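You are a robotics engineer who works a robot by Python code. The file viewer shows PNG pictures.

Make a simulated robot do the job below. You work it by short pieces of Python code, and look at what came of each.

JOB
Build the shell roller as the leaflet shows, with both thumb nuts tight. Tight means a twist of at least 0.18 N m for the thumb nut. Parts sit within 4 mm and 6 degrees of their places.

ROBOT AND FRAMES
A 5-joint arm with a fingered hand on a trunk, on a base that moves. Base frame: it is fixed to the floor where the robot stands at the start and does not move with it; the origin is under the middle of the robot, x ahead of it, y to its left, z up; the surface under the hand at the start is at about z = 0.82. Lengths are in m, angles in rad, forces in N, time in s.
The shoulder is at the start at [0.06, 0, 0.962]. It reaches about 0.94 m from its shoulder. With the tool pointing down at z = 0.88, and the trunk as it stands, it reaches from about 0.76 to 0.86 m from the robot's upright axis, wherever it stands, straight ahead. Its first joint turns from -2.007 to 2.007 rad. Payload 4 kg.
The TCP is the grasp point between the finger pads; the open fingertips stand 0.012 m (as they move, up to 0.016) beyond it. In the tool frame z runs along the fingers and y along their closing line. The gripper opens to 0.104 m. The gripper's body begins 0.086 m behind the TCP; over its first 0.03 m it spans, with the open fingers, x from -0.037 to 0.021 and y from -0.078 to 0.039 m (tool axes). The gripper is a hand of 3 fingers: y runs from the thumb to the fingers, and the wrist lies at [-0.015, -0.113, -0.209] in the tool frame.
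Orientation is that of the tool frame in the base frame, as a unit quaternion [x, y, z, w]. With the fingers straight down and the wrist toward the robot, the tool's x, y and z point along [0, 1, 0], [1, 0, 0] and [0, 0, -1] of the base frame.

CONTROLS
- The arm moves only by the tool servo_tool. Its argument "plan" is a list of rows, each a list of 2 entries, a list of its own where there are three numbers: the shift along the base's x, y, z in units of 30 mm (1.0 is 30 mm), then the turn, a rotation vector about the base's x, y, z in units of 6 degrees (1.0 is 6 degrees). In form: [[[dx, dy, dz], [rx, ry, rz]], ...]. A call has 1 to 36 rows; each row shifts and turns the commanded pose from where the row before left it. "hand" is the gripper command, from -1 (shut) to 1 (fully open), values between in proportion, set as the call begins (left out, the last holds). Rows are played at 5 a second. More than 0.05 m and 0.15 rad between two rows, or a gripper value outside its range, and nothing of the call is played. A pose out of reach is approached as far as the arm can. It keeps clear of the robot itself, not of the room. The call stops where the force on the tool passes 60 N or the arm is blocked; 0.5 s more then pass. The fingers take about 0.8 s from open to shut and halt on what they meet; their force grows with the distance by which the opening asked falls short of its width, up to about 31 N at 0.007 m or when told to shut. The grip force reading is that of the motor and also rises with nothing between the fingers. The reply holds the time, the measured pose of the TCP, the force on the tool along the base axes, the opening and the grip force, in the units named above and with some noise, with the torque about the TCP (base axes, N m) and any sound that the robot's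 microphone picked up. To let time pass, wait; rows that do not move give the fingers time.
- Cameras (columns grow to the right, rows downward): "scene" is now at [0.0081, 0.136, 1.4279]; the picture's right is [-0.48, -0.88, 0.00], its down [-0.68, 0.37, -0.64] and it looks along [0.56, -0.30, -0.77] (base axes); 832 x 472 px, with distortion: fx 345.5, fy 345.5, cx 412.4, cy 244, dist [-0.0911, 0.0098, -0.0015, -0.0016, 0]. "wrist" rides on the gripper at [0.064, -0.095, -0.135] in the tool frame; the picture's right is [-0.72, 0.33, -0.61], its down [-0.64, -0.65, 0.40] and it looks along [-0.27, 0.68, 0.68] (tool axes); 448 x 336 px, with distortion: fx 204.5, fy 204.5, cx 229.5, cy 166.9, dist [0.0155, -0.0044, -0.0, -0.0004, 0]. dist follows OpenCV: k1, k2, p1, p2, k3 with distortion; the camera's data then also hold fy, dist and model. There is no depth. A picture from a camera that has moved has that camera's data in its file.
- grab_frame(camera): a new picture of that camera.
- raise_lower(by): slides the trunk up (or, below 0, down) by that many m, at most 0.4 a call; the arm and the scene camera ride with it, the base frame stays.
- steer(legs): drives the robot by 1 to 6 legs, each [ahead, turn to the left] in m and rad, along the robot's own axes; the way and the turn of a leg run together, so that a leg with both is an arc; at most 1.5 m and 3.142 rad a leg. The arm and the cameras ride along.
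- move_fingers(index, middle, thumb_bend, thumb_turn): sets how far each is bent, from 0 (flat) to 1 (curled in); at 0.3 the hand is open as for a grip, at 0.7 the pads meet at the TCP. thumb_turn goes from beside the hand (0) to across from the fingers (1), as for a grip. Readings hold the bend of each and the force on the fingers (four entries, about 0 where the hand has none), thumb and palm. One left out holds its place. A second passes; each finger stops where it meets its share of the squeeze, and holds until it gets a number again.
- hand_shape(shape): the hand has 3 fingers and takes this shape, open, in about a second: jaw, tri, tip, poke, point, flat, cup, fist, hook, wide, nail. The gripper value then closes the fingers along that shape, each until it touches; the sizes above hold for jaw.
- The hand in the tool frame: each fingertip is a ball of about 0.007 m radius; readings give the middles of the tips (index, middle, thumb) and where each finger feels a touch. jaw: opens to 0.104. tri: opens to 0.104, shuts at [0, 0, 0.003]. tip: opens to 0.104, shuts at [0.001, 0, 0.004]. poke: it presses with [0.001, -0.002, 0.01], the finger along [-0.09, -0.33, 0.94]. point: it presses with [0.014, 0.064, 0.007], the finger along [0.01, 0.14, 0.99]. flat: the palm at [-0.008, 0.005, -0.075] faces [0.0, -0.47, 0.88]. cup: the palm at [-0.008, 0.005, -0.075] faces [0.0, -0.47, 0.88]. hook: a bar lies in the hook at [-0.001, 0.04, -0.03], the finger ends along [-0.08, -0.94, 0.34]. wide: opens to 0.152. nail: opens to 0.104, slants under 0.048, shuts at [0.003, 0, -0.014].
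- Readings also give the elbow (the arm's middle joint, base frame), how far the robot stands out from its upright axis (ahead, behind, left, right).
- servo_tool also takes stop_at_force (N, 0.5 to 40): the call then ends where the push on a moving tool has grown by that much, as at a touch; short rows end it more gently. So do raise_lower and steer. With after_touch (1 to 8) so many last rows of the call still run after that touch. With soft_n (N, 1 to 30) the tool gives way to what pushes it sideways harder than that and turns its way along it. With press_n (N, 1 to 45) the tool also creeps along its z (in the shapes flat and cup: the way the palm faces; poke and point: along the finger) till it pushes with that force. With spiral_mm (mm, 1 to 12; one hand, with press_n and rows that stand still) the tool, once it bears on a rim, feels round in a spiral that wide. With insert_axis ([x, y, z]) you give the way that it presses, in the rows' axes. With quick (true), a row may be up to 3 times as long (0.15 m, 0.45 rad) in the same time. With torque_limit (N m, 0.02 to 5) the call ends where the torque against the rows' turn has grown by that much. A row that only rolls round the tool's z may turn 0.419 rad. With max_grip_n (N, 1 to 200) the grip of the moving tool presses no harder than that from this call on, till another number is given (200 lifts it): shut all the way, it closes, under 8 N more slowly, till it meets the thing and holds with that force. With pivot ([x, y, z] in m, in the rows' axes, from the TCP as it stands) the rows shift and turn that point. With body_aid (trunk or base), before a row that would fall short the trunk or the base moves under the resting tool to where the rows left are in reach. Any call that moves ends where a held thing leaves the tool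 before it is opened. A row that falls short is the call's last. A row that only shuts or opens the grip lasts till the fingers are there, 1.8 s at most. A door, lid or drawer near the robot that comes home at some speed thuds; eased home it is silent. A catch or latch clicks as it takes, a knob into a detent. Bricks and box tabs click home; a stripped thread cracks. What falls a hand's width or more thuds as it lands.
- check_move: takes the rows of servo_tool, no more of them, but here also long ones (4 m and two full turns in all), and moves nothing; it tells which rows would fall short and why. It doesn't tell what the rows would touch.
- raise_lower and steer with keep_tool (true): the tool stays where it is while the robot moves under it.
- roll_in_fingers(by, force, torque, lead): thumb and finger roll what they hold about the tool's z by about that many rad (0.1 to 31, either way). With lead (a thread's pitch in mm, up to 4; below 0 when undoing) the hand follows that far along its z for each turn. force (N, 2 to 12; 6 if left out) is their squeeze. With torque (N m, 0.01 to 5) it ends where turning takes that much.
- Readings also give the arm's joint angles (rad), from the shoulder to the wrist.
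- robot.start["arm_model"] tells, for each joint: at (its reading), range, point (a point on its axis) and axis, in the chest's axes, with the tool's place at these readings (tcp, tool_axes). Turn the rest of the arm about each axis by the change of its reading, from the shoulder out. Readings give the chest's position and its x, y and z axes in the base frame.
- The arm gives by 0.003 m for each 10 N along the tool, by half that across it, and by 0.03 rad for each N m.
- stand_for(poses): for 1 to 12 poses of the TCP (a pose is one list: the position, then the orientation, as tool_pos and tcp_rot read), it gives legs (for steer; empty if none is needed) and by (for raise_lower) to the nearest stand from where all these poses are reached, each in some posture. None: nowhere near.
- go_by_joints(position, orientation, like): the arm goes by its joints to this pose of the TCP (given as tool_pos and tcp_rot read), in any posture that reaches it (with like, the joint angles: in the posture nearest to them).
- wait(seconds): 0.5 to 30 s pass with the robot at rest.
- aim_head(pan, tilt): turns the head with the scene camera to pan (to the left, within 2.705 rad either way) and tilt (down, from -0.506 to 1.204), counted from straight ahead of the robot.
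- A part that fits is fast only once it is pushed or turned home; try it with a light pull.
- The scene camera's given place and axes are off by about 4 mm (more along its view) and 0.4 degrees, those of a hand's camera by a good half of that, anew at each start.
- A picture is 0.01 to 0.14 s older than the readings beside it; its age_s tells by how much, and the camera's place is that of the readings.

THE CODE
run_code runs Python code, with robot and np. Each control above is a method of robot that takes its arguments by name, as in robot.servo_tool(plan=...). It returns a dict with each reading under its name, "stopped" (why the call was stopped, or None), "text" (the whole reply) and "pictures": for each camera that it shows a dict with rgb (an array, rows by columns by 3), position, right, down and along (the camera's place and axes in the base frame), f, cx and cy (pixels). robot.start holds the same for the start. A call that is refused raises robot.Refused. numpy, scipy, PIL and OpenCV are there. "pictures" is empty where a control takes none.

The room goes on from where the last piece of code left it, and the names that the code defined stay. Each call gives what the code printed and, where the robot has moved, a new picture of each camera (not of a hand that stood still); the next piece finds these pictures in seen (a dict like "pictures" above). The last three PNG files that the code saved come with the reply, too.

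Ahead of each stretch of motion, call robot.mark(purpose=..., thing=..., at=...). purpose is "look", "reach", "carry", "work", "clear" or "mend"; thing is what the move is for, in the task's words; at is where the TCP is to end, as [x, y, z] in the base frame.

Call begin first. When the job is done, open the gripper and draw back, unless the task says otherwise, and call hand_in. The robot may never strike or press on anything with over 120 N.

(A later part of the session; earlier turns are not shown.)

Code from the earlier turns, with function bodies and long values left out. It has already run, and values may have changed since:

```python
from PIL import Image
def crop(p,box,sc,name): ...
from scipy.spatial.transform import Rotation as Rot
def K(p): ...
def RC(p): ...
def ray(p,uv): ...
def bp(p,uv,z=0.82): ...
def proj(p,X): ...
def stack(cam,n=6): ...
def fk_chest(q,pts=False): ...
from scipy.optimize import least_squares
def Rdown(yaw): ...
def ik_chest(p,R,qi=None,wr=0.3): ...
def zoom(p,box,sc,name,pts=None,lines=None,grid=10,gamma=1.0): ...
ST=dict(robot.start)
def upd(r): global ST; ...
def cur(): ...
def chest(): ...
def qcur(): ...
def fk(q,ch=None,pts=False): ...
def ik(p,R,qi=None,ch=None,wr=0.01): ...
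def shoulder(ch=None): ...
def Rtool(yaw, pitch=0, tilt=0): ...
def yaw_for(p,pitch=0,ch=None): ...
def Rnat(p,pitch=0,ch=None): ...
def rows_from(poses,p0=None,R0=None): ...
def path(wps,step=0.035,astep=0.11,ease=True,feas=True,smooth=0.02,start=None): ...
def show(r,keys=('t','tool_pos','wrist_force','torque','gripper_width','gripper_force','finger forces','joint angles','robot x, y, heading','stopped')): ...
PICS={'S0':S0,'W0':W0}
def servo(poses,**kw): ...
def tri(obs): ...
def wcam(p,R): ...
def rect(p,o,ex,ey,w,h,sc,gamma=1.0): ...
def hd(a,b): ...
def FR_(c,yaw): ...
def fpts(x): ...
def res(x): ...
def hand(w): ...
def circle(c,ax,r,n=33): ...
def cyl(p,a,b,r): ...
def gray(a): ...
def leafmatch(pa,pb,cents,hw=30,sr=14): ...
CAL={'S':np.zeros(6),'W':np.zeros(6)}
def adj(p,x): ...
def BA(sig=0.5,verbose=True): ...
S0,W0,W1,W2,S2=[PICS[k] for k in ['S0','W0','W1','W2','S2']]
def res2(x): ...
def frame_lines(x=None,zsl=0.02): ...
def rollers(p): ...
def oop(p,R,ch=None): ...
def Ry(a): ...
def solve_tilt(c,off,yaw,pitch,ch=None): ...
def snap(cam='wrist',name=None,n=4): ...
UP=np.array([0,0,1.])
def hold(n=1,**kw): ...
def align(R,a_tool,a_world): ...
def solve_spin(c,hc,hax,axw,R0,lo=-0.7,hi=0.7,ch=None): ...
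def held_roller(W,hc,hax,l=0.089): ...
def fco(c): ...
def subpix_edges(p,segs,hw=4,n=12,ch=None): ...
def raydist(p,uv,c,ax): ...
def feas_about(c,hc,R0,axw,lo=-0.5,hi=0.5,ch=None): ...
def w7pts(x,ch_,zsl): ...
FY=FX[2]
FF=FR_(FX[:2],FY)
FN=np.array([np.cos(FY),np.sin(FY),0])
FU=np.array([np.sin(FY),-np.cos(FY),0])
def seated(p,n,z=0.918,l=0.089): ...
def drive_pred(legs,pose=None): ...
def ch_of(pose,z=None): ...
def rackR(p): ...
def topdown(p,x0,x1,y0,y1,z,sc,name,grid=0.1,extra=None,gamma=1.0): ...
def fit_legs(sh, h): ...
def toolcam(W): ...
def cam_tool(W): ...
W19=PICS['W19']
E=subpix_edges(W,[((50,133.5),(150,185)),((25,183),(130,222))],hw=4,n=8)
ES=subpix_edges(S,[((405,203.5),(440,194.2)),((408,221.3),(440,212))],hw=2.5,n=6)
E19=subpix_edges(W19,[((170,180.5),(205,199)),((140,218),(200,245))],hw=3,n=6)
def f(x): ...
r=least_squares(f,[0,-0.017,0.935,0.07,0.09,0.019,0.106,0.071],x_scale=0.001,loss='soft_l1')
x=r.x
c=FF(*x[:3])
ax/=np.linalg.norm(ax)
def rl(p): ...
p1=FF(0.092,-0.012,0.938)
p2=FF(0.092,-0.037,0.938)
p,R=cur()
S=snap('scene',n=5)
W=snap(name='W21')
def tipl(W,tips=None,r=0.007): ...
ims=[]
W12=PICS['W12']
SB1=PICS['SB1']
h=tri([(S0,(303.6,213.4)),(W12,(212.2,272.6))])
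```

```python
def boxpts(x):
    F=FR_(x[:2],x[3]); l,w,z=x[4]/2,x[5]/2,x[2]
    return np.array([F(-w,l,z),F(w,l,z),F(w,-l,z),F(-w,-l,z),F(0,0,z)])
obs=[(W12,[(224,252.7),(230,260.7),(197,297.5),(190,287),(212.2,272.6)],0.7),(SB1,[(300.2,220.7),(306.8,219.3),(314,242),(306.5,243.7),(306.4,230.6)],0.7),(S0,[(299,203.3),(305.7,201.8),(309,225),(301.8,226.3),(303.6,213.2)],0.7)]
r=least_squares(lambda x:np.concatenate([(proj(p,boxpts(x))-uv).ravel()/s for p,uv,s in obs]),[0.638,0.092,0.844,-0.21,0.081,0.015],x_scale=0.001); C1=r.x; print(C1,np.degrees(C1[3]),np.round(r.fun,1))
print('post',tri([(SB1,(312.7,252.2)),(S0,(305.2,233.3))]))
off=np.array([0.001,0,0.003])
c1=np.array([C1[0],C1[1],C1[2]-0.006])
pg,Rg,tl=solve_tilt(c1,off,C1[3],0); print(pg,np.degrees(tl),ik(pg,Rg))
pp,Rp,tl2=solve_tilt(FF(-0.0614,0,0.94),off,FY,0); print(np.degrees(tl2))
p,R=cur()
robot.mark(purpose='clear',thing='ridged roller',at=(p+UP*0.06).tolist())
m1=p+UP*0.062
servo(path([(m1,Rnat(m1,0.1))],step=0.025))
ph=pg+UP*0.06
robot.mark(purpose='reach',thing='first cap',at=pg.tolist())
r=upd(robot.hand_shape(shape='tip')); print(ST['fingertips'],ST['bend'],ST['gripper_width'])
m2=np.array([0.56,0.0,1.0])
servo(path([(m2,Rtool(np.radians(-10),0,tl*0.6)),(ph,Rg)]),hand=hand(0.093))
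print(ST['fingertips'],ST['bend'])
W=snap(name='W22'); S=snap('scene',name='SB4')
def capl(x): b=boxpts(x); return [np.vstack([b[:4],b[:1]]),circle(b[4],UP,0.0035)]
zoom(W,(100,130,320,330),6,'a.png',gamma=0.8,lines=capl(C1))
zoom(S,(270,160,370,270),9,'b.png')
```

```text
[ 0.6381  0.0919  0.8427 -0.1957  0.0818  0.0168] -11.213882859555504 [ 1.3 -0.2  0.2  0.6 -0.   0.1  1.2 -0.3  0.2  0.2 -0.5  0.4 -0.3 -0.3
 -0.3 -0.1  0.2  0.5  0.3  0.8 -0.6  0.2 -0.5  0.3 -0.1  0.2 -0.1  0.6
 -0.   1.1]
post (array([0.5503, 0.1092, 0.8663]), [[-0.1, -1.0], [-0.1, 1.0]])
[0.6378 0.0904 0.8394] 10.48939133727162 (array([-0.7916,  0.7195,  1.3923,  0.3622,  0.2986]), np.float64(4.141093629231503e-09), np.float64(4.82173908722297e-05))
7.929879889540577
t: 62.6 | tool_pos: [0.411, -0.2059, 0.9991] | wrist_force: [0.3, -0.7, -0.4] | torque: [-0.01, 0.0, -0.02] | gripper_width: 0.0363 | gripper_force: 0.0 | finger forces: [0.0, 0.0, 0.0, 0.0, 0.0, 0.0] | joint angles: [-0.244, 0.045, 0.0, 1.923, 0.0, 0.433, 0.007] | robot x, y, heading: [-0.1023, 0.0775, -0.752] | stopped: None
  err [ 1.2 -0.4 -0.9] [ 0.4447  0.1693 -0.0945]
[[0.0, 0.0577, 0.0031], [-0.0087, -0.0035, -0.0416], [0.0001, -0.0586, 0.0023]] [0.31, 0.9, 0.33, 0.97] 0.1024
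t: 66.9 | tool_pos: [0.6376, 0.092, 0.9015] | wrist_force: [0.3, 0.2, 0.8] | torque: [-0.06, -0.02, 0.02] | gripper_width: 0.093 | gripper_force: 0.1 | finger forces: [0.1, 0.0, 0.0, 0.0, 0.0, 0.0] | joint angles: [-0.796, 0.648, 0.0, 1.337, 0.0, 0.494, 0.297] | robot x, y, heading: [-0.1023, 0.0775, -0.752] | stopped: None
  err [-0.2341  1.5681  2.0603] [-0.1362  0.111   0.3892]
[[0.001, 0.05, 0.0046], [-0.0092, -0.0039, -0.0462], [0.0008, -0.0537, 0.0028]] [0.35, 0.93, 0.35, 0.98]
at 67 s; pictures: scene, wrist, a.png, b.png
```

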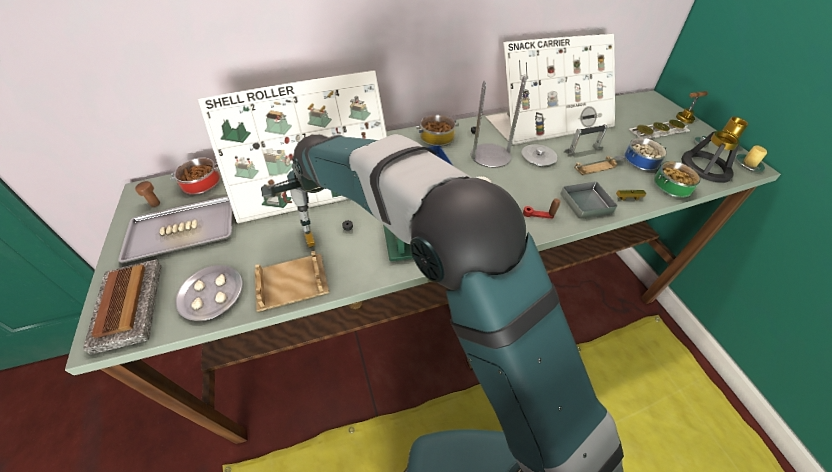

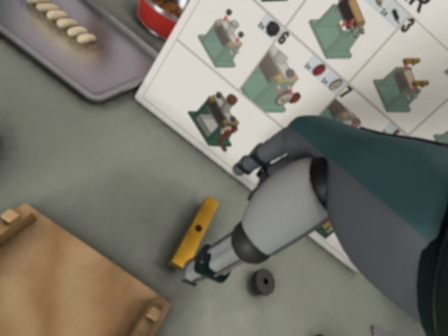

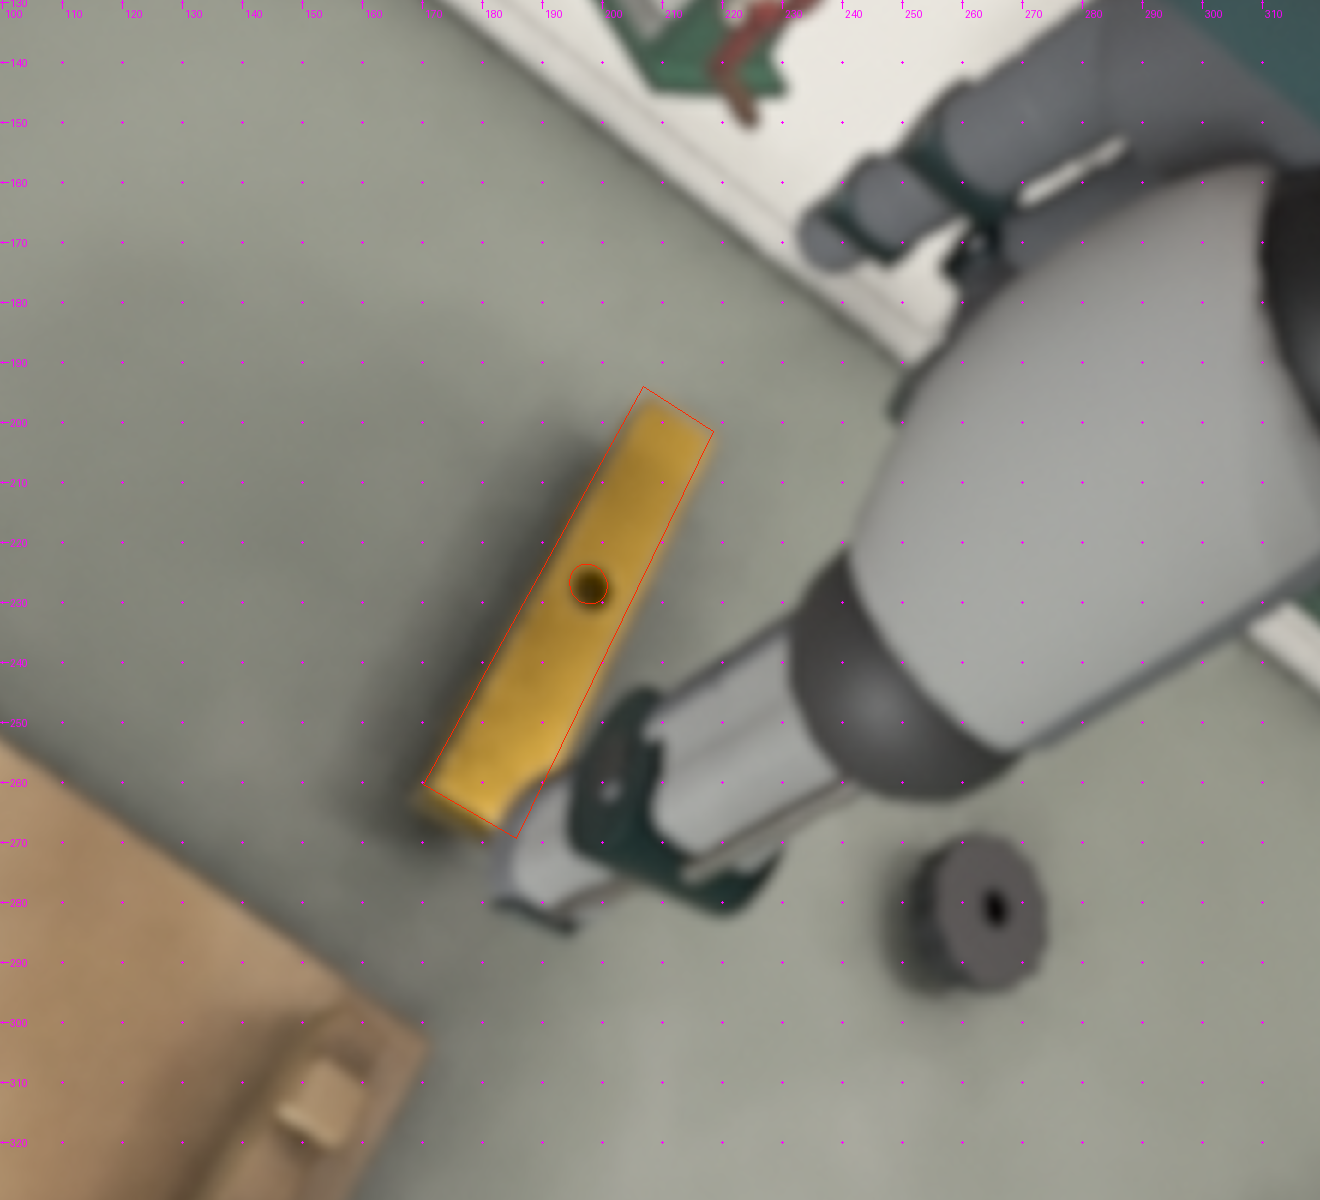

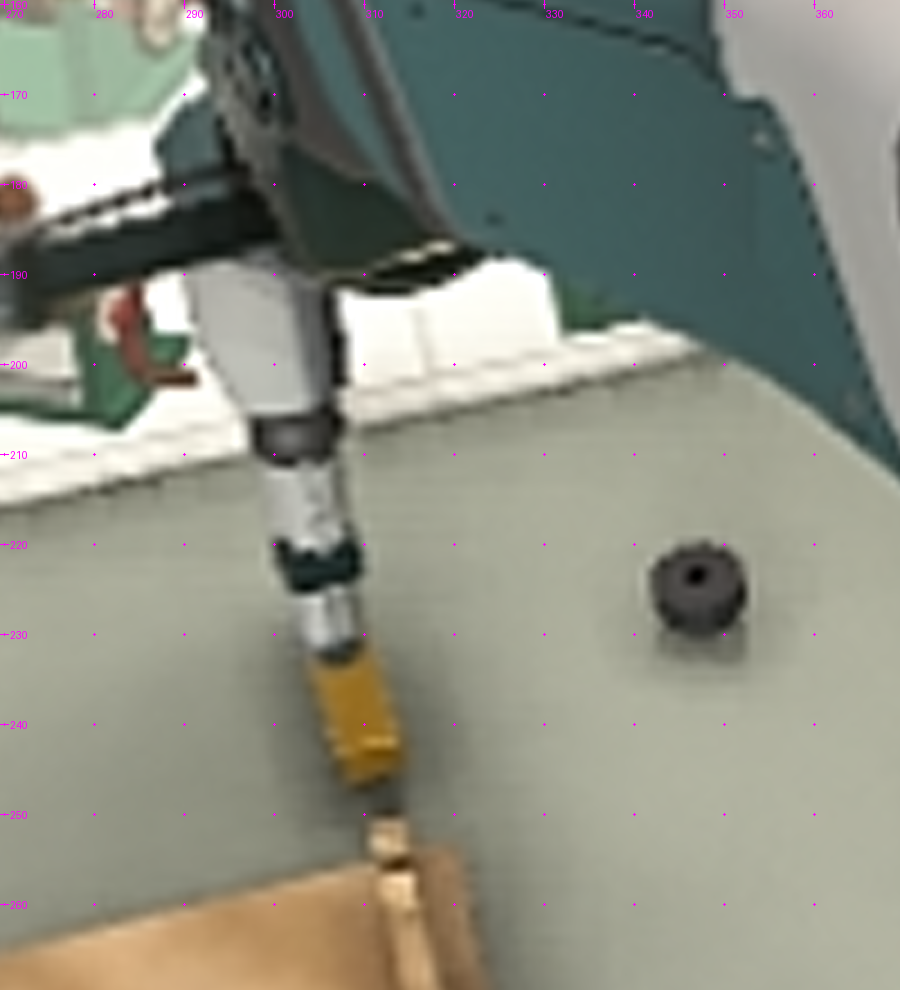

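```python
def refine(W):
    p,R=np.array(ST['tool_pos']),Rot.from_quat(ST['tcp_rot']); 
    if ST.get('refined'): return
    p2,R2=cam_tool(W); Rm=Rot.concatenate([R,Rot.from_matrix(R2)]).mean()
    ST['tool_pos']=((p+p2)/2).tolist(); ST['tcp_rot']=Rm.as_quat().tolist(); ST['refined']=True
def look(name=None,n=4):
    W=snap(name=name,n=n); refine(W); W['tool']=cur()
    c=adj(wcam(*cur()),CAL['W'])
    for k in ['position','right','down','along']: W[k]=c[k]
    return W
W=look('W22')
print('post',tri([(PICS['SB4'],(312.7,252.2)),(W,(153.5,313))]),bp(W,(153.5,313),0.856))
obs.append((W,[(207.5,195.7),(218.8,201.7),(186,269.5),(171.5,260.5),(198,227.7)],0.4))
r=least_squares(lambda x:np.concatenate([(proj(p,boxpts(x))-uv).ravel()/s for p,uv,s in obs]),C1,x_scale=0.001); C1=r.x; print(C1,np.degrees(C1[3]),np.round(r.fun[-10:],1))
off=np.array([0.001,-0.0015,0.003])
c1=np.array([C1[0],C1[1],C1[2]-0.006])
pg,Rg,tl=solve_tilt(c1,off,C1[3],0); print(pg,np.degrees(tl))
servo(path([(pg+UP*0.03,Rg),(pg,Rg)],step=0.012,smooth=0.01))
W=look('W23'); p,R=cur(); print(R.T@(c1-p),ST['fingertips'])
zoom(W,(140,130,290,310),7,'a.png',gamma=0.7,lines=capl(C1))
```

```text
post (array([0.5605, 0.1087, 0.8521]), [[-0.2, 0.1], [0.5, 0.1]]) [0.5603 0.1099 0.856 ]
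[ 0.6383  0.0914  0.8424 -0.1976  0.0809  0.016 ] -11.320440377299398 [-0.1 -1.9 -0.7  1.3 -0.1 -0.3 -0.6  0.6  0.2 -0.5]
[0.6395 0.0896 0.8392] 10.51542624870528
t: 68.6 | tool_pos: [0.6401, 0.0884, 0.8377] | wrist_force: [-0.1, 0.5, 0.4] | torque: [-0.02, 0.02, 0.03] | gripper_width: 0.093 | gripper_force: 0.1 | finger forces: [0.0, 0.1, 0.0, 0.1, 0.3, 0.1] | joint angles: [-0.791, 0.73, 0.0, 1.382, 0.0, 0.367, 0.3] | robot x, y, heading: [-0.1023, 0.0775, -0.752] | stopped: None
  err [ 0.6395 -1.2026 -1.4706] [ 0.0182  0.1432 -0.    ]
[ 0.0029 -0.0021  0.002 ] [[0.001, 0.05, 0.0046], [-0.0092, -0.0039, -0.0462], [-0.0005, -0.055, 0.003]]
at 69 s; pictures: scene, wrist, a.png
```

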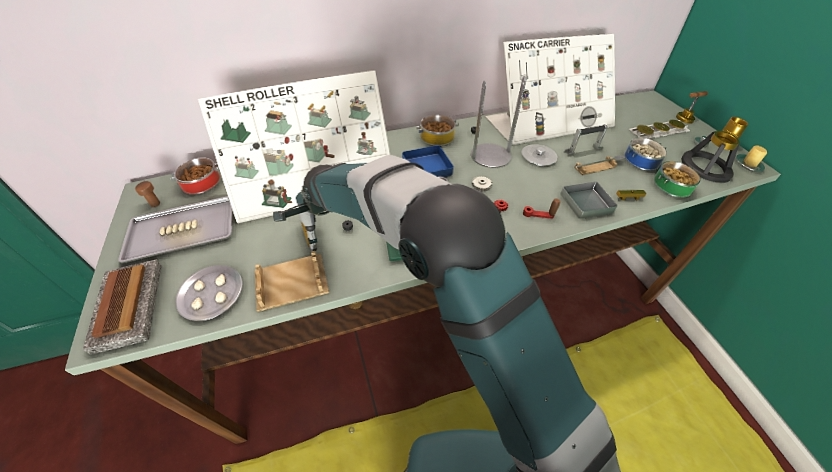

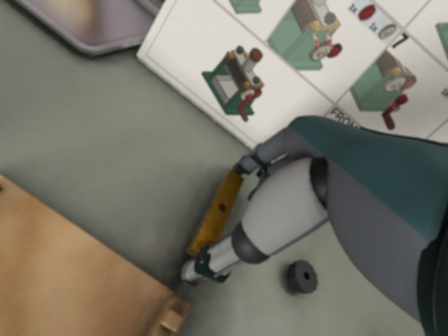

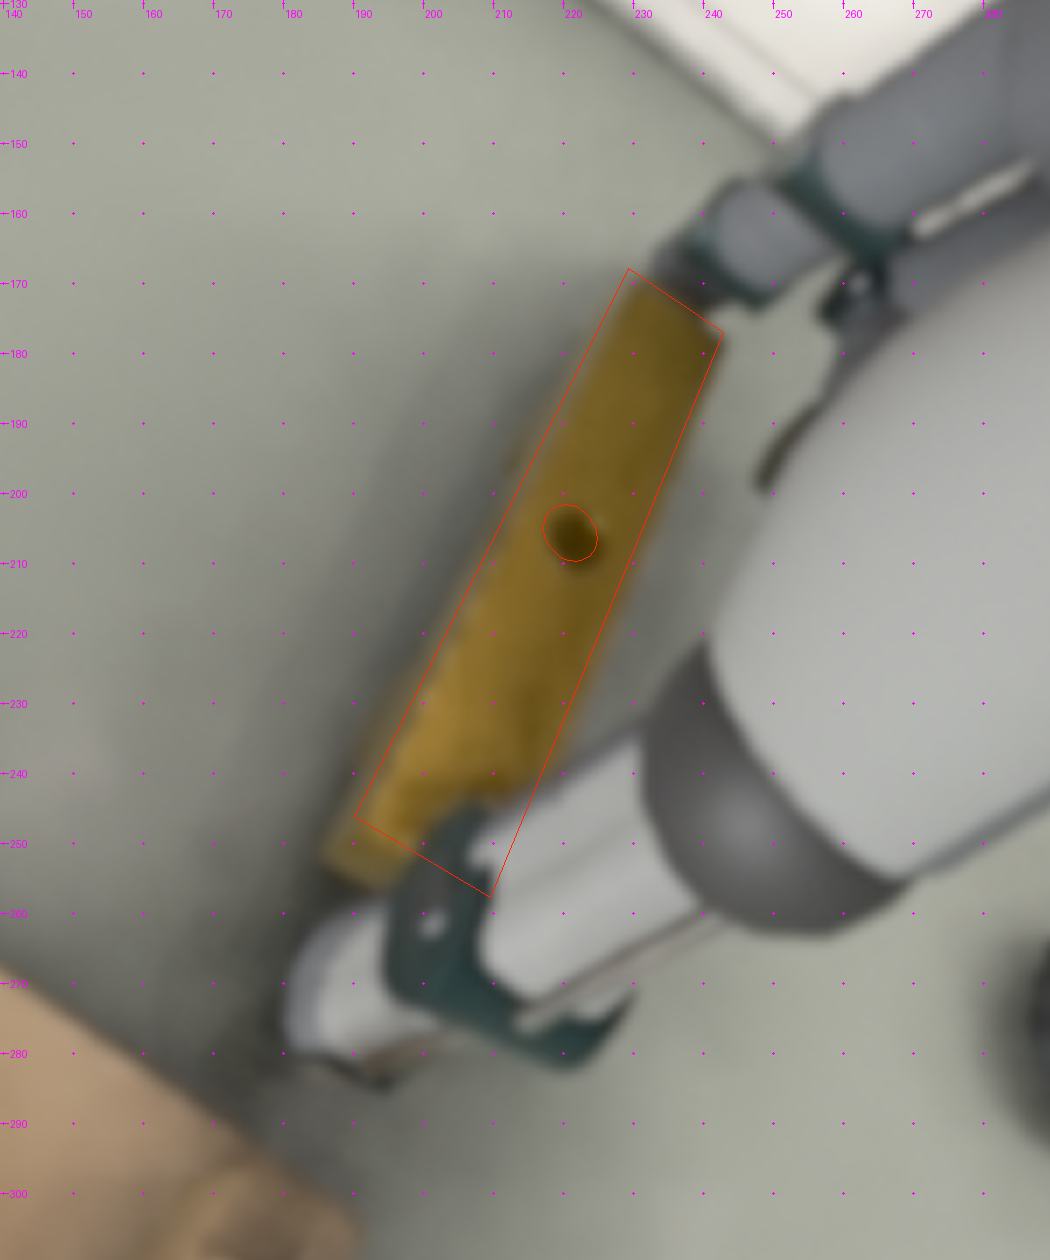

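```python
q=p+R@np.array([0.002,0,-0.0015])
servo([(q,R)])
hold(1,hand=-1,max_grip_n=12); print(ST['fingertips'])
W=look('W24'); p,R=cur(); print(R.T@(c1-p))
zoom(W,(140,130,290,310),7,'a.png',gamma=0.7,lines=capl(C1))
```

```text
t: 69.3 | tool_pos: [0.6403, 0.0908, 0.8399] | wrist_force: [-0.6, -1.1, -0.1] | torque: [0.01, 0.03, -0.02] | gripper_width: 0.093 | gripper_force: 0.0 | finger forces: [0.0, 0.0, 0.0, 0.1, 0.1, 0.0] | joint angles: [-0.792, 0.724, 0.0, 1.388, 0.0, 0.361, 0.305] | robot x, y, heading: [-0.1023, 0.0775, -0.752] | stopped: None
  err [0.2151 1.2807 0.2183] [ 0.2141 -0.3069 -0.2185]
t: 70.6 | tool_pos: [0.6403, 0.0911, 0.8396] | wrist_force: [-0.2, 0.7, 0.3] | torque: [-0.03, 0.02, -0.05] | gripper_width: 0.0828 | gripper_force: 11.3 | finger forces: [9.3, 0.1, 0.0, 0.1, 9.5, 0.1] | joint angles: [-0.792, 0.726, 0.0, 1.386, 0.0, 0.363, 0.305] | robot x, y, heading: [-0.1023, 0.0775, -0.752] | stopped: None
[[-0.0003, 0.046, 0.0046], [-0.0087, -0.0034, -0.0531], [0.0, -0.0443, 0.0043]]
[-0.0006 -0.002   0.0036]
at 71 s; pictures: scene, wrist, a.png
```

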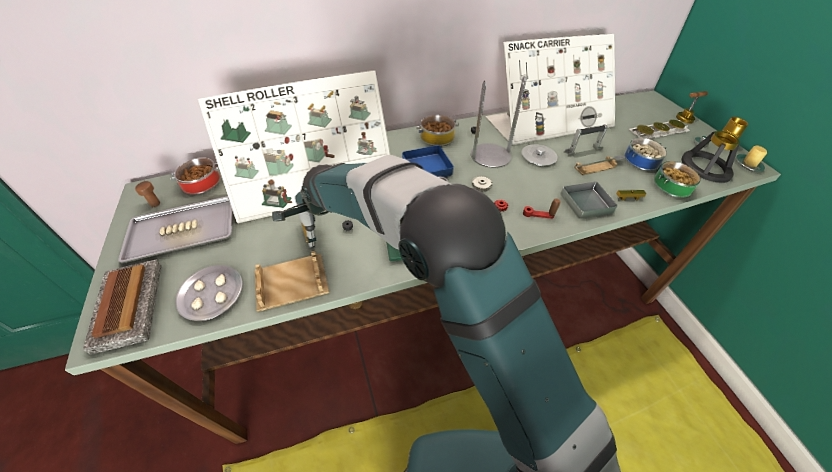

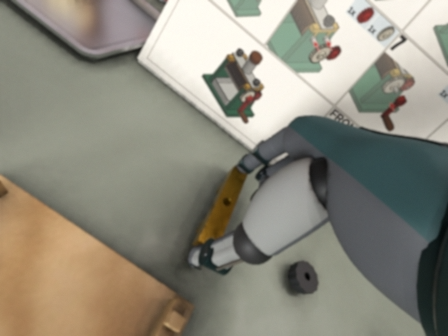

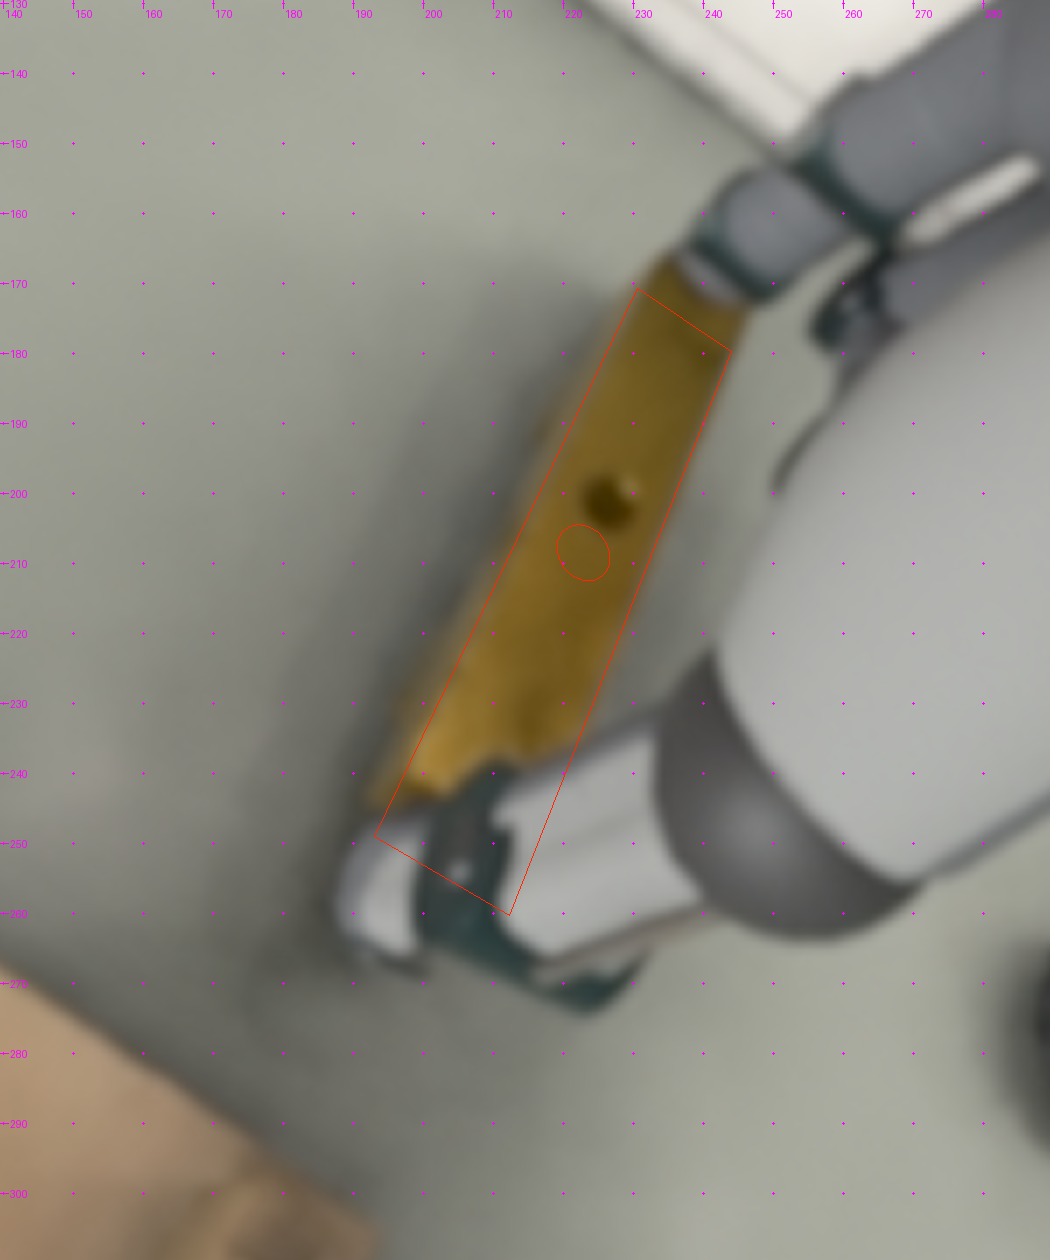

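```python
S=snap('scene',n=6)
zoom(W,(185,145,265,275),10,'a.png',gamma=0.55)
zoom(PICS['W23'],(175,145,255,290),9,'b.png',gamma=0.55)
zoom(S,(285,195,335,265),14,'c.png',gamma=0.8,lines=capl(C1))
print([ (k,v) for k,v in ST.items() if k not in ('text','pictures')])
```

```text
[('stopped', None), ('t', 70.6), ('tool_pos', [0.6402250027897276, 0.09088317677821284, 0.8400815789006646]), ('tcp_rot', [0.7715115546661587, 0.6292730602007921, 0.0721426966388354, -0.05983951908073964]), ('wrist_force', [-0.2, 0.7, 0.3]), ('mean force', [-0.28, -0.07, 0.31]), ('torque', [-0.03, 0.02, -0.05]), ('gripper_width', 0.0828), ('gripper_force', 11.3), ('shape', 'tip'), ('bend', [0.39, 0.97, 0.41, 0.99]), ('finger forces', [9.3, 0.1, 0.0, 0.1, 9.5, 0.1]), ('fingertips', [[-0.0003, 0.046, 0.0046], [-0.0087, -0.0034, -0.0531], [0.0, -0.0443, 0.0043]]), ('touch', [[0.0008, 0.0405, -0.0021], None, [-0.0007, -0.0376, 0.0033]]), ('joint angles', [-0.792, 0.726, 0.0, 1.386, 0.0, 0.363, 0.305]), ('elbow', [0.1941, 0.0446, 1.1926]), ("joints allow a turn about the tool's z of", [0.0, 0.0]), ('trunk travel left (down, up)', [-0.475, 0.515]), ('robot x, y, heading', [-0.1023, 0.0775, -0.752]), ('stands out', [0.589, 0.286, 0.551, 0.326]), ('chest position', [-0.1018, 0.0776, 0.9643]), ('chest axes', [[0.7316, -0.6817, 0.0], [0.6817, 0.7316, -0.0003], [0.0002, 0.0002, 1.0]]), ('head pan, tilt', [0.148, 0.848]), ('refined', True)]
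at 71 s; pictures: a.png, b.png, c.png
```

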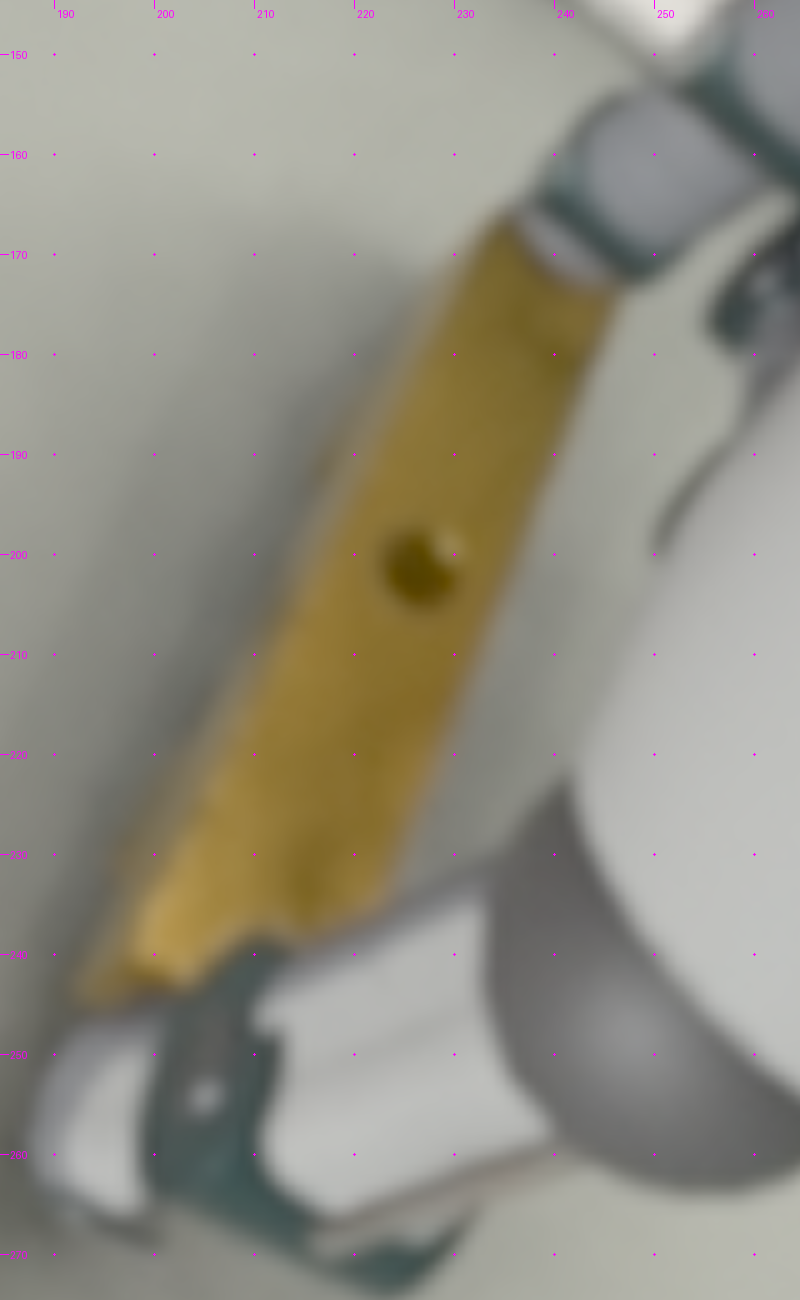

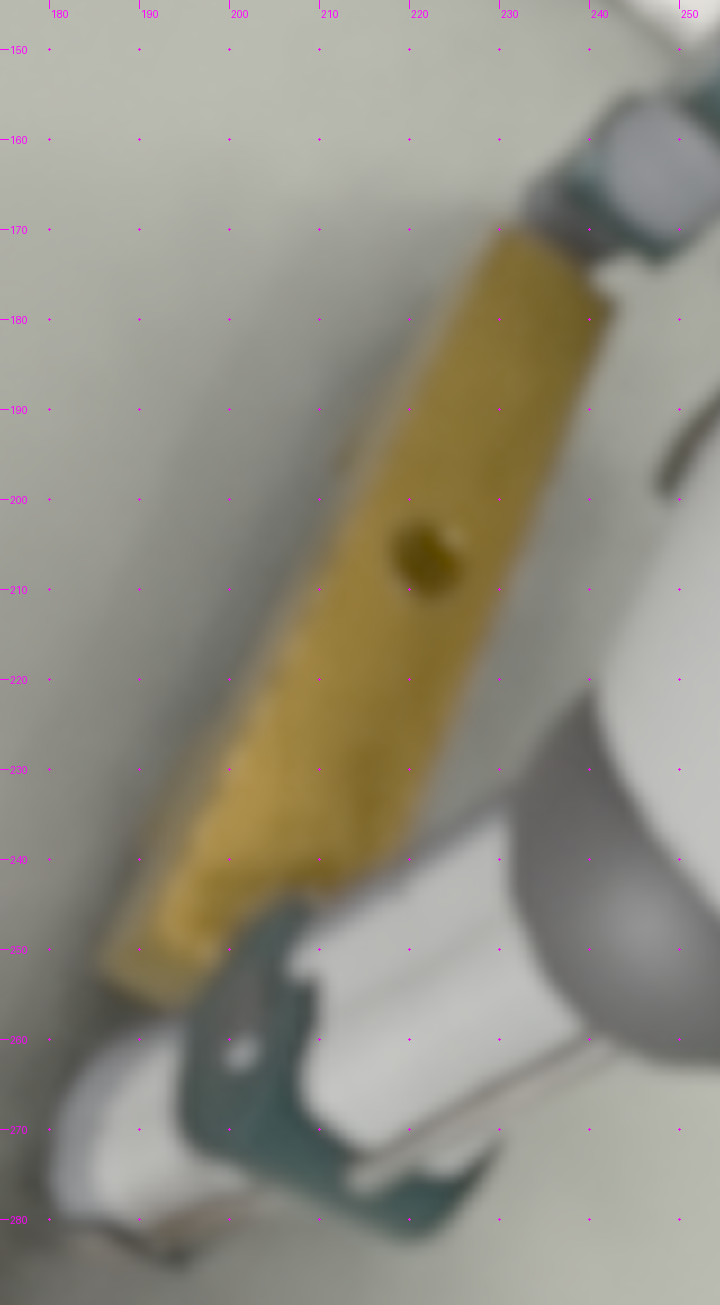

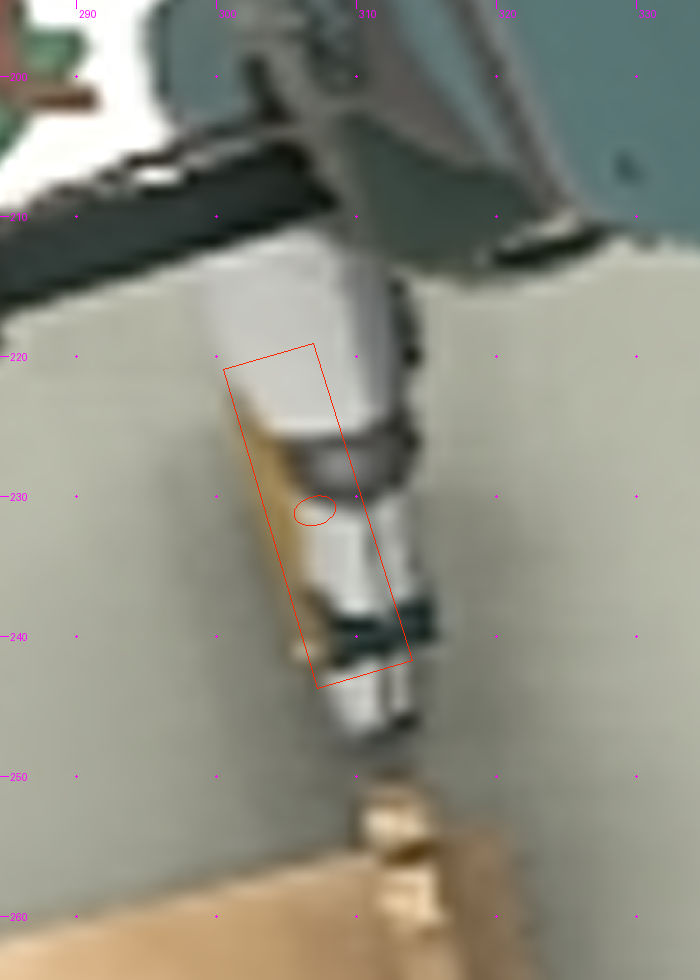

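```python
CT=toolcam(W)
def capt(x,pts): return x[:3]+np.array(pts)@Rot.from_rotvec(x[3:6]).as_matrix().T   # cap frame: x left, y far, z down; origin hole top
hl,hw_=0.0404,0.008
Rc=cur()[1].T@Rdown(C1[3]); rv0=Rot.from_matrix(Rc).as_rotvec(); print(np.degrees(rv0))
for pic,name,uv,idx in [(PICS['W23'],'before',[(222,206.7),(230.8,169.5),(243.2,178),(190.3,246.5)],[0,1,2,3]),(W,'after',[(226.8,201.3),(235.5,165),(247.3,173),(196.5,240.5)],[0,1,2,3])]:
    P=np.array([[0,0,0],[hw_,hl,0],[-hw_,hl,0],[hw_,-hl,0]])
    for fixrot in (True,False):
        f=lambda x:np.r_[(proj(CT,capt(x,P))-uv).ravel()/0.7,(x[3:]-rv0)/(0.003 if fixrot else 0.1)]
        r=least_squares(f,np.r_[0,0,-0.003,rv0],x_scale=0.001); print(name,r.x[:3]*1e3,np.degrees(r.x[3:]),np.round(r.fun[:8],1))
    print('on plane',pic['tool'][1].T@(bp(pic,uv[0],C1[2])-pic['tool'][0]),bp(pic,uv[0],C1[2]))
```

```text
[ -0.0628 -10.7563  -0.2749]
before [ 2.7692 -1.9932 -3.2484] [ -0.0957 -10.7567  -0.1604] [-0.4 -0.1 -1.6 -0.9  0.1  0.1  1.4  0.7]
before [ 2.3367 -1.446  -2.2253] [ -1.0661 -10.5123   0.5131] [-0.6  0.  -0.6 -0.5  0.8  0.6  0.3 -0.1]
on plane [ 0.0029 -0.0025 -0.0041] [0.6377 0.0904 0.8424]
after [ 2.8291  1.816  -8.119 ] [ -0.0961 -10.7563  -0.1828] [-0.   0.  -2.  -1.2  0.5  0.6  1.1  0.4]
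after [ 1.364   3.9026 -4.8319] [ -2.513  -10.4003  -0.0832] [-0.4  0.4 -1.1 -0.9  1.1  0.8  0.3 -0.3]
on plane [ 0.      0.0062 -0.0024] [0.6462 0.0892 0.8424]
at 71 s; pictures: none, as the robot has not moved
```

```python
hc=np.array([0.0022,0.0022,-0.007]); hR=Rot.from_rotvec(np.radians([-1.0,-10.6,-0.2])).as_matrix()
R0=Rdown(FY)@hR.T
tgt=FF(-0.0614,0,0.9641+0.009)
pC,RC_,t=feas_about(tgt,hc,R0,FN); print(np.degrees(t))
p,R=cur()
ps=path([(p+UP*0.04,R),(np.array([0.585,0.0,0.99]),Rtool(np.radians(-18),0,tl*0.9)),(pC+UP*0.03,RC_),(pC+UP*0.01,RC_)],step=0.025); print(len(ps),path.worst)
robot.mark(purpose='carry',thing='first cap',at=(pC-UP*0.03).tolist())
servo(ps); print(ST.get('touch'),ST['fingertips'])
W=look('W25'); S=snap('scene',n=6); p,R=cur(); print(fco(p+R@hc))
def held_cap(p,R,hc,hR):
    T=lambda P:p+(hc+np.array(P)@hR.T)@R.T
    L=[T([[hw_,hl,z],[-hw_,hl,z],[-hw_,-hl,z],[hw_,-hl,z],[hw_,hl,z]]) for z in (0,0.009)]+[T(circle([0,0,0],UP,0.0035))]
    return L
zoom(W,(130,130,290,310),7,'a.png',gamma=0.7,lines=held_cap(p,R,hc,hR)+frame_lines())
zoom(W,(130,130,290,310),7,'b.png',gamma=0.6)
zoom(S,(370,160,440,230),12,'c.png',gamma=0.8,lines=held_cap(p,R,hc,hR))
```

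```text
-2.705313841059038
15 [np.float64(3.464182148815395e-07), np.float64(0.003674970257772839)]
t: 74.0 | tool_pos: [0.5066, -0.0799, 0.9747] | wrist_force: [0.7, 0.2, -0.2] | torque: [0.03, 0.02, 0.0] | gripper_width: 0.0829 | gripper_force: 11.9 | finger forces: [9.2, 0.0, 0.1, 0.0, 9.2, 0.0] | joint angles: [-0.508, 0.243, 0.0, 1.726, 0.0, 0.531, 0.229] | robot x, y, heading: [-0.1023, 0.0775, -0.752] | stopped: None
  err [ 0.7099  0.6354 -1.204 ] [-0.2321 -0.0056  0.35  ]
[[0.0016, 0.0424, -0.0018], None, [-0.0008, -0.0378, 0.0028]] [[-0.0003, 0.046, 0.0046], [-0.009, -0.0017, -0.059], [0.0, -0.0443, 0.0043]]
[-0.062   0.0004  0.9817]
at 74 s; pictures: scene, wrist, a.png, b.png, c.png
```

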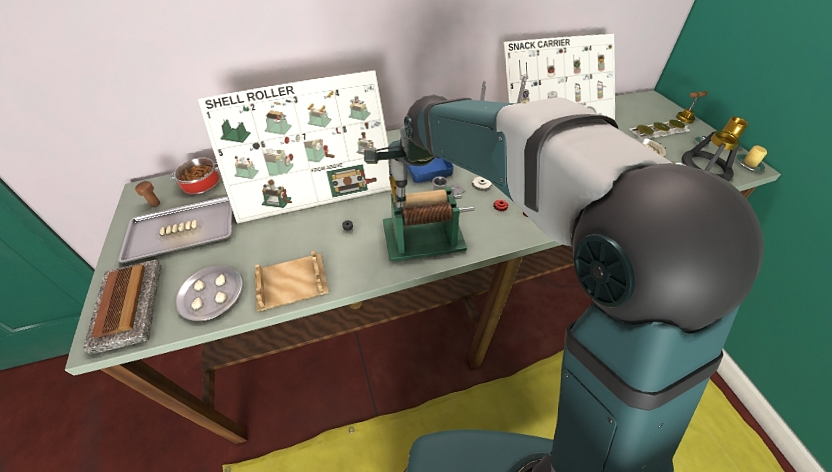

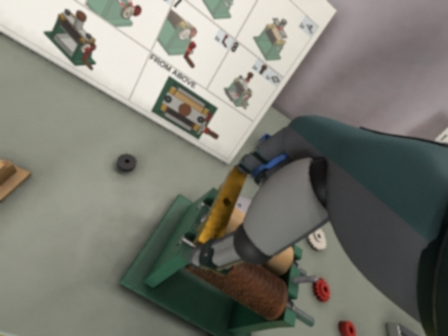

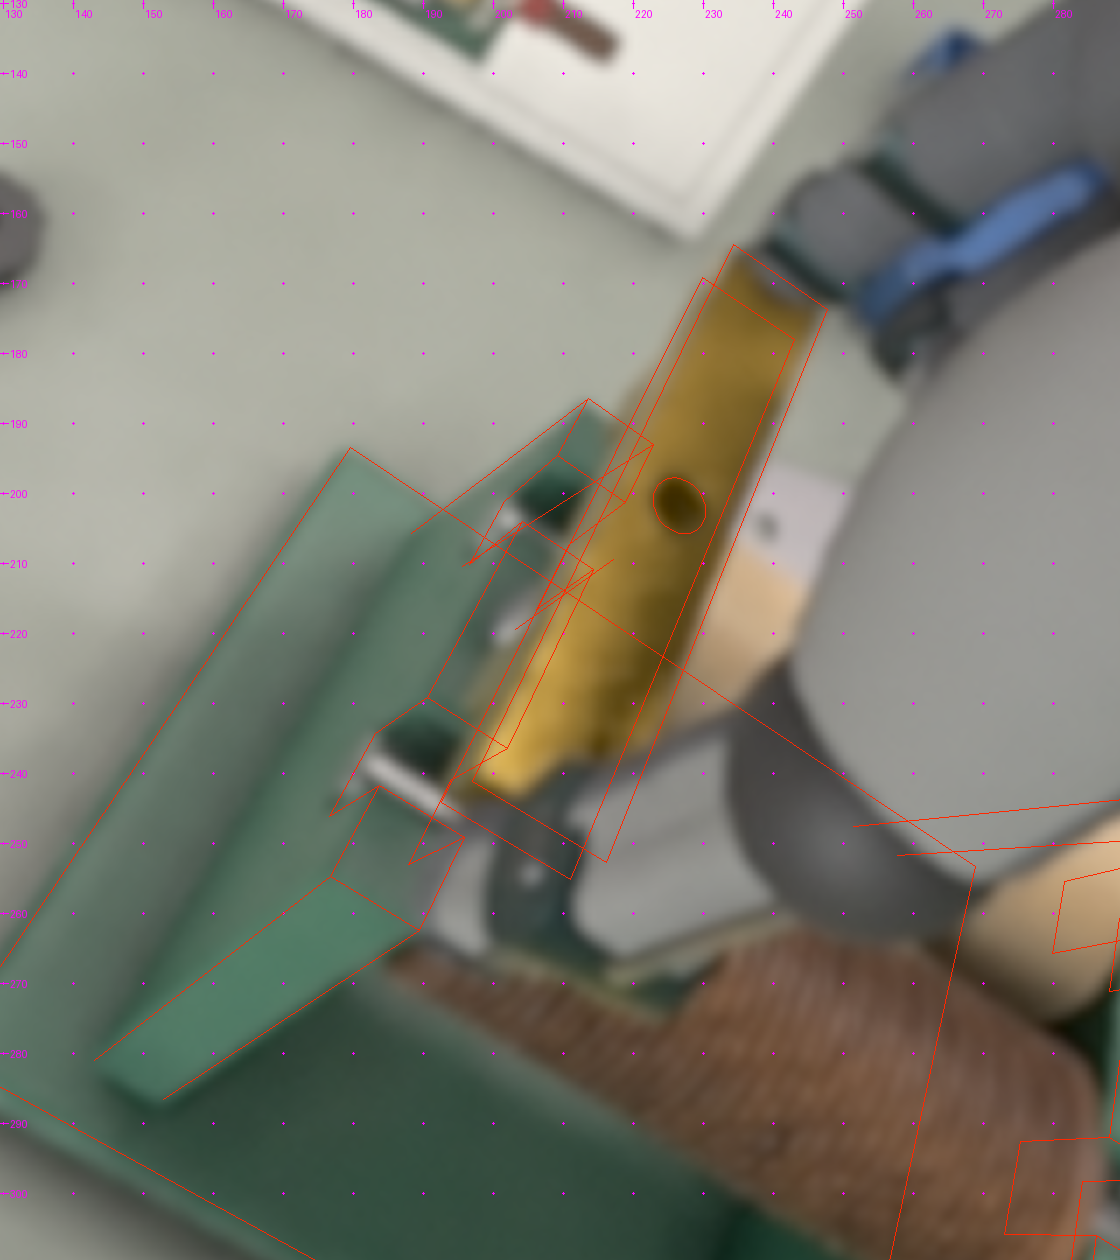

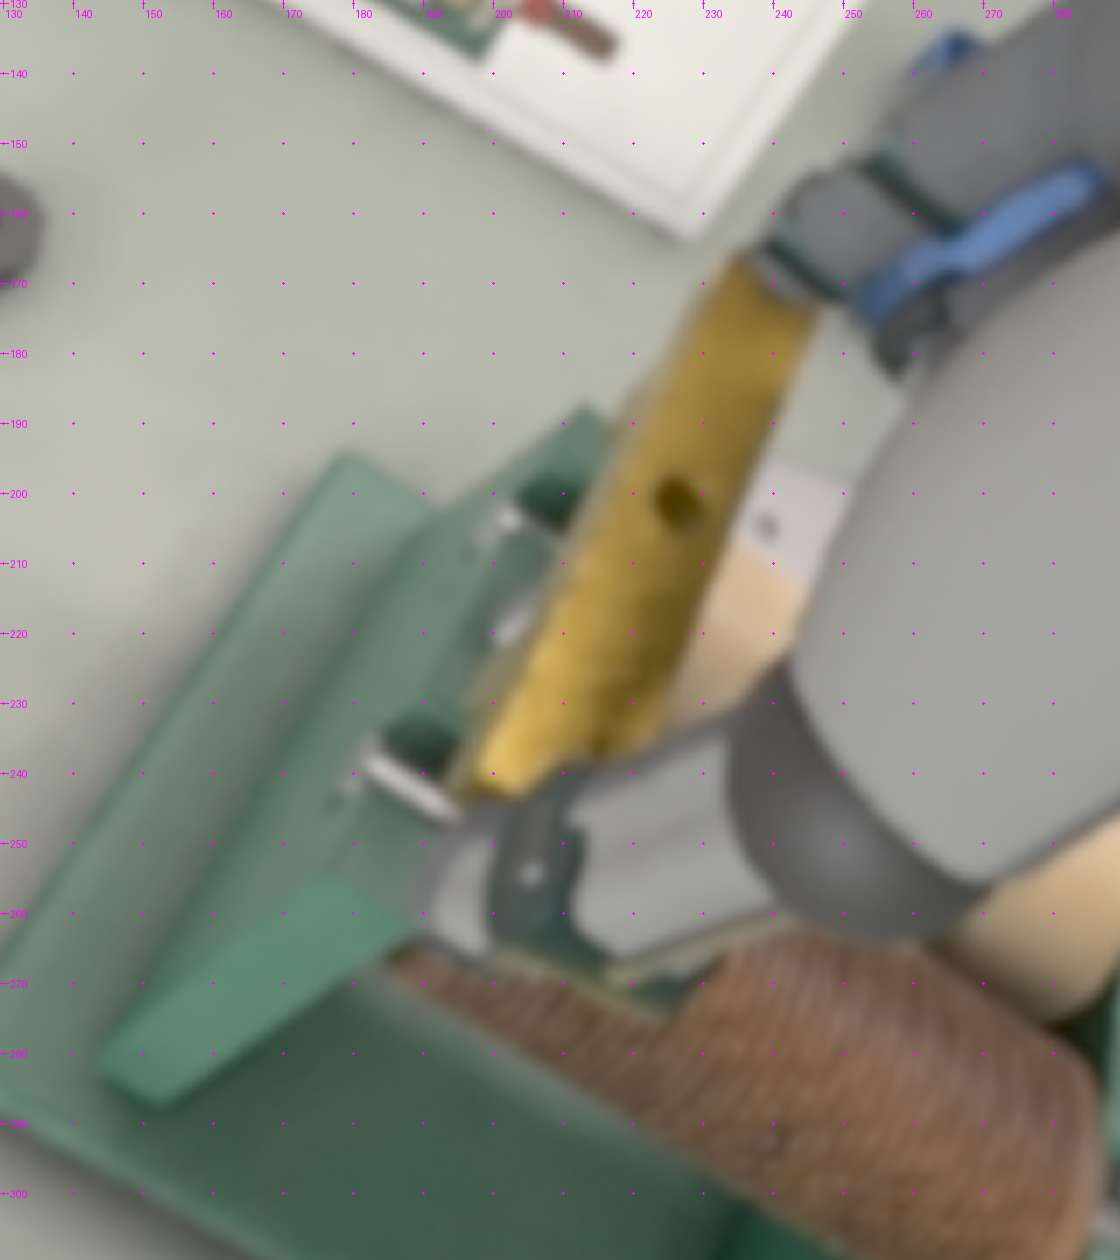

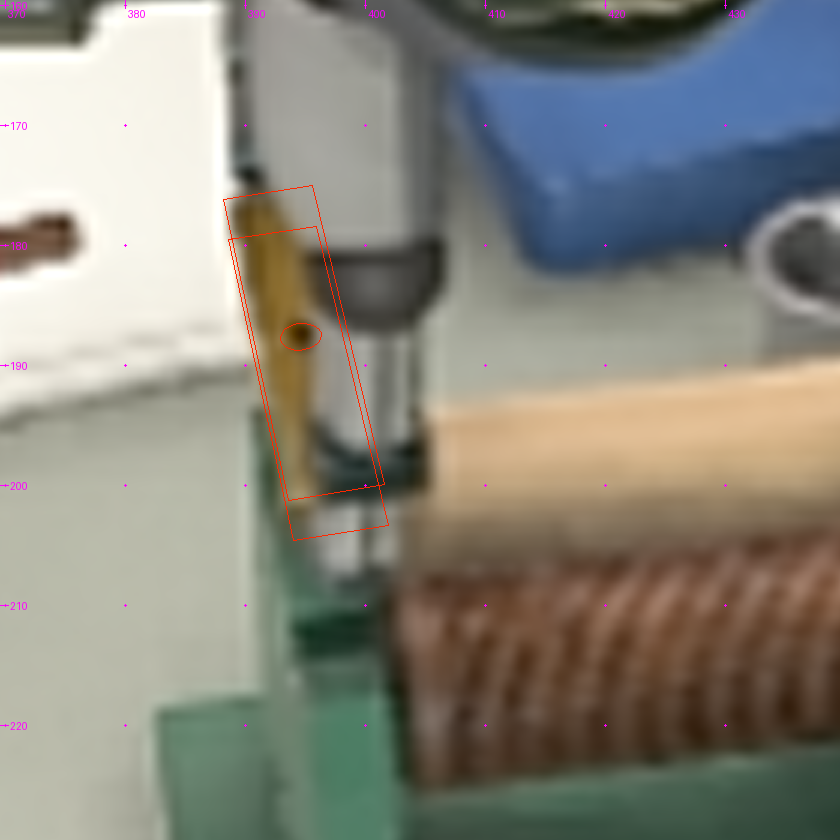

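```python
q=p-FN*0.0004
r=servo([(q-UP*h,R) for h in np.arange(0.003,0.044,0.004)],stop_at_force=3.5); print(ST.get('touch'))
W=look('W26'); S=snap('scene',n=6); p,R=cur(); print(fco(p+R@hc))
zoom(W,(130,130,290,310),7,'a.png',gamma=0.7,lines=held_cap(p,R,hc,hR)+frame_lines())
zoom(S,(370,160,440,230),12,'c.png',gamma=0.8)
```

```text
t: 76.8 | tool_pos: [0.5057, -0.0794, 0.9393] | wrist_force: [-0.7, 0.2, -0.7] | torque: [0.0, 0.01, 0.02] | gripper_width: 0.0818 | gripper_force: 11.7 | finger forces: [8.9, 0.1, 0.0, 0.0, 9.8, 0.1] | joint angles: [-0.508, 0.274, 0.0, 1.785, 0.0, 0.44, 0.229] | robot x, y, heading: [-0.1023, 0.0775, -0.752] | stopped: stopped in row 11: the force on the tool changed by as much as was asked; the commanded pose now lies on the row's line, as far along as the tool got
  err [-0.4611  0.5865  7.7876] [0.0305 0.0853 0.0869]
[[0.001, 0.0413, -0.0004], None, [0.0016, -0.0397, 0.0027]]
[-0.0623 -0.0005  0.9476]
at 77 s; pictures: scene, wrist, a.png, c.png
```

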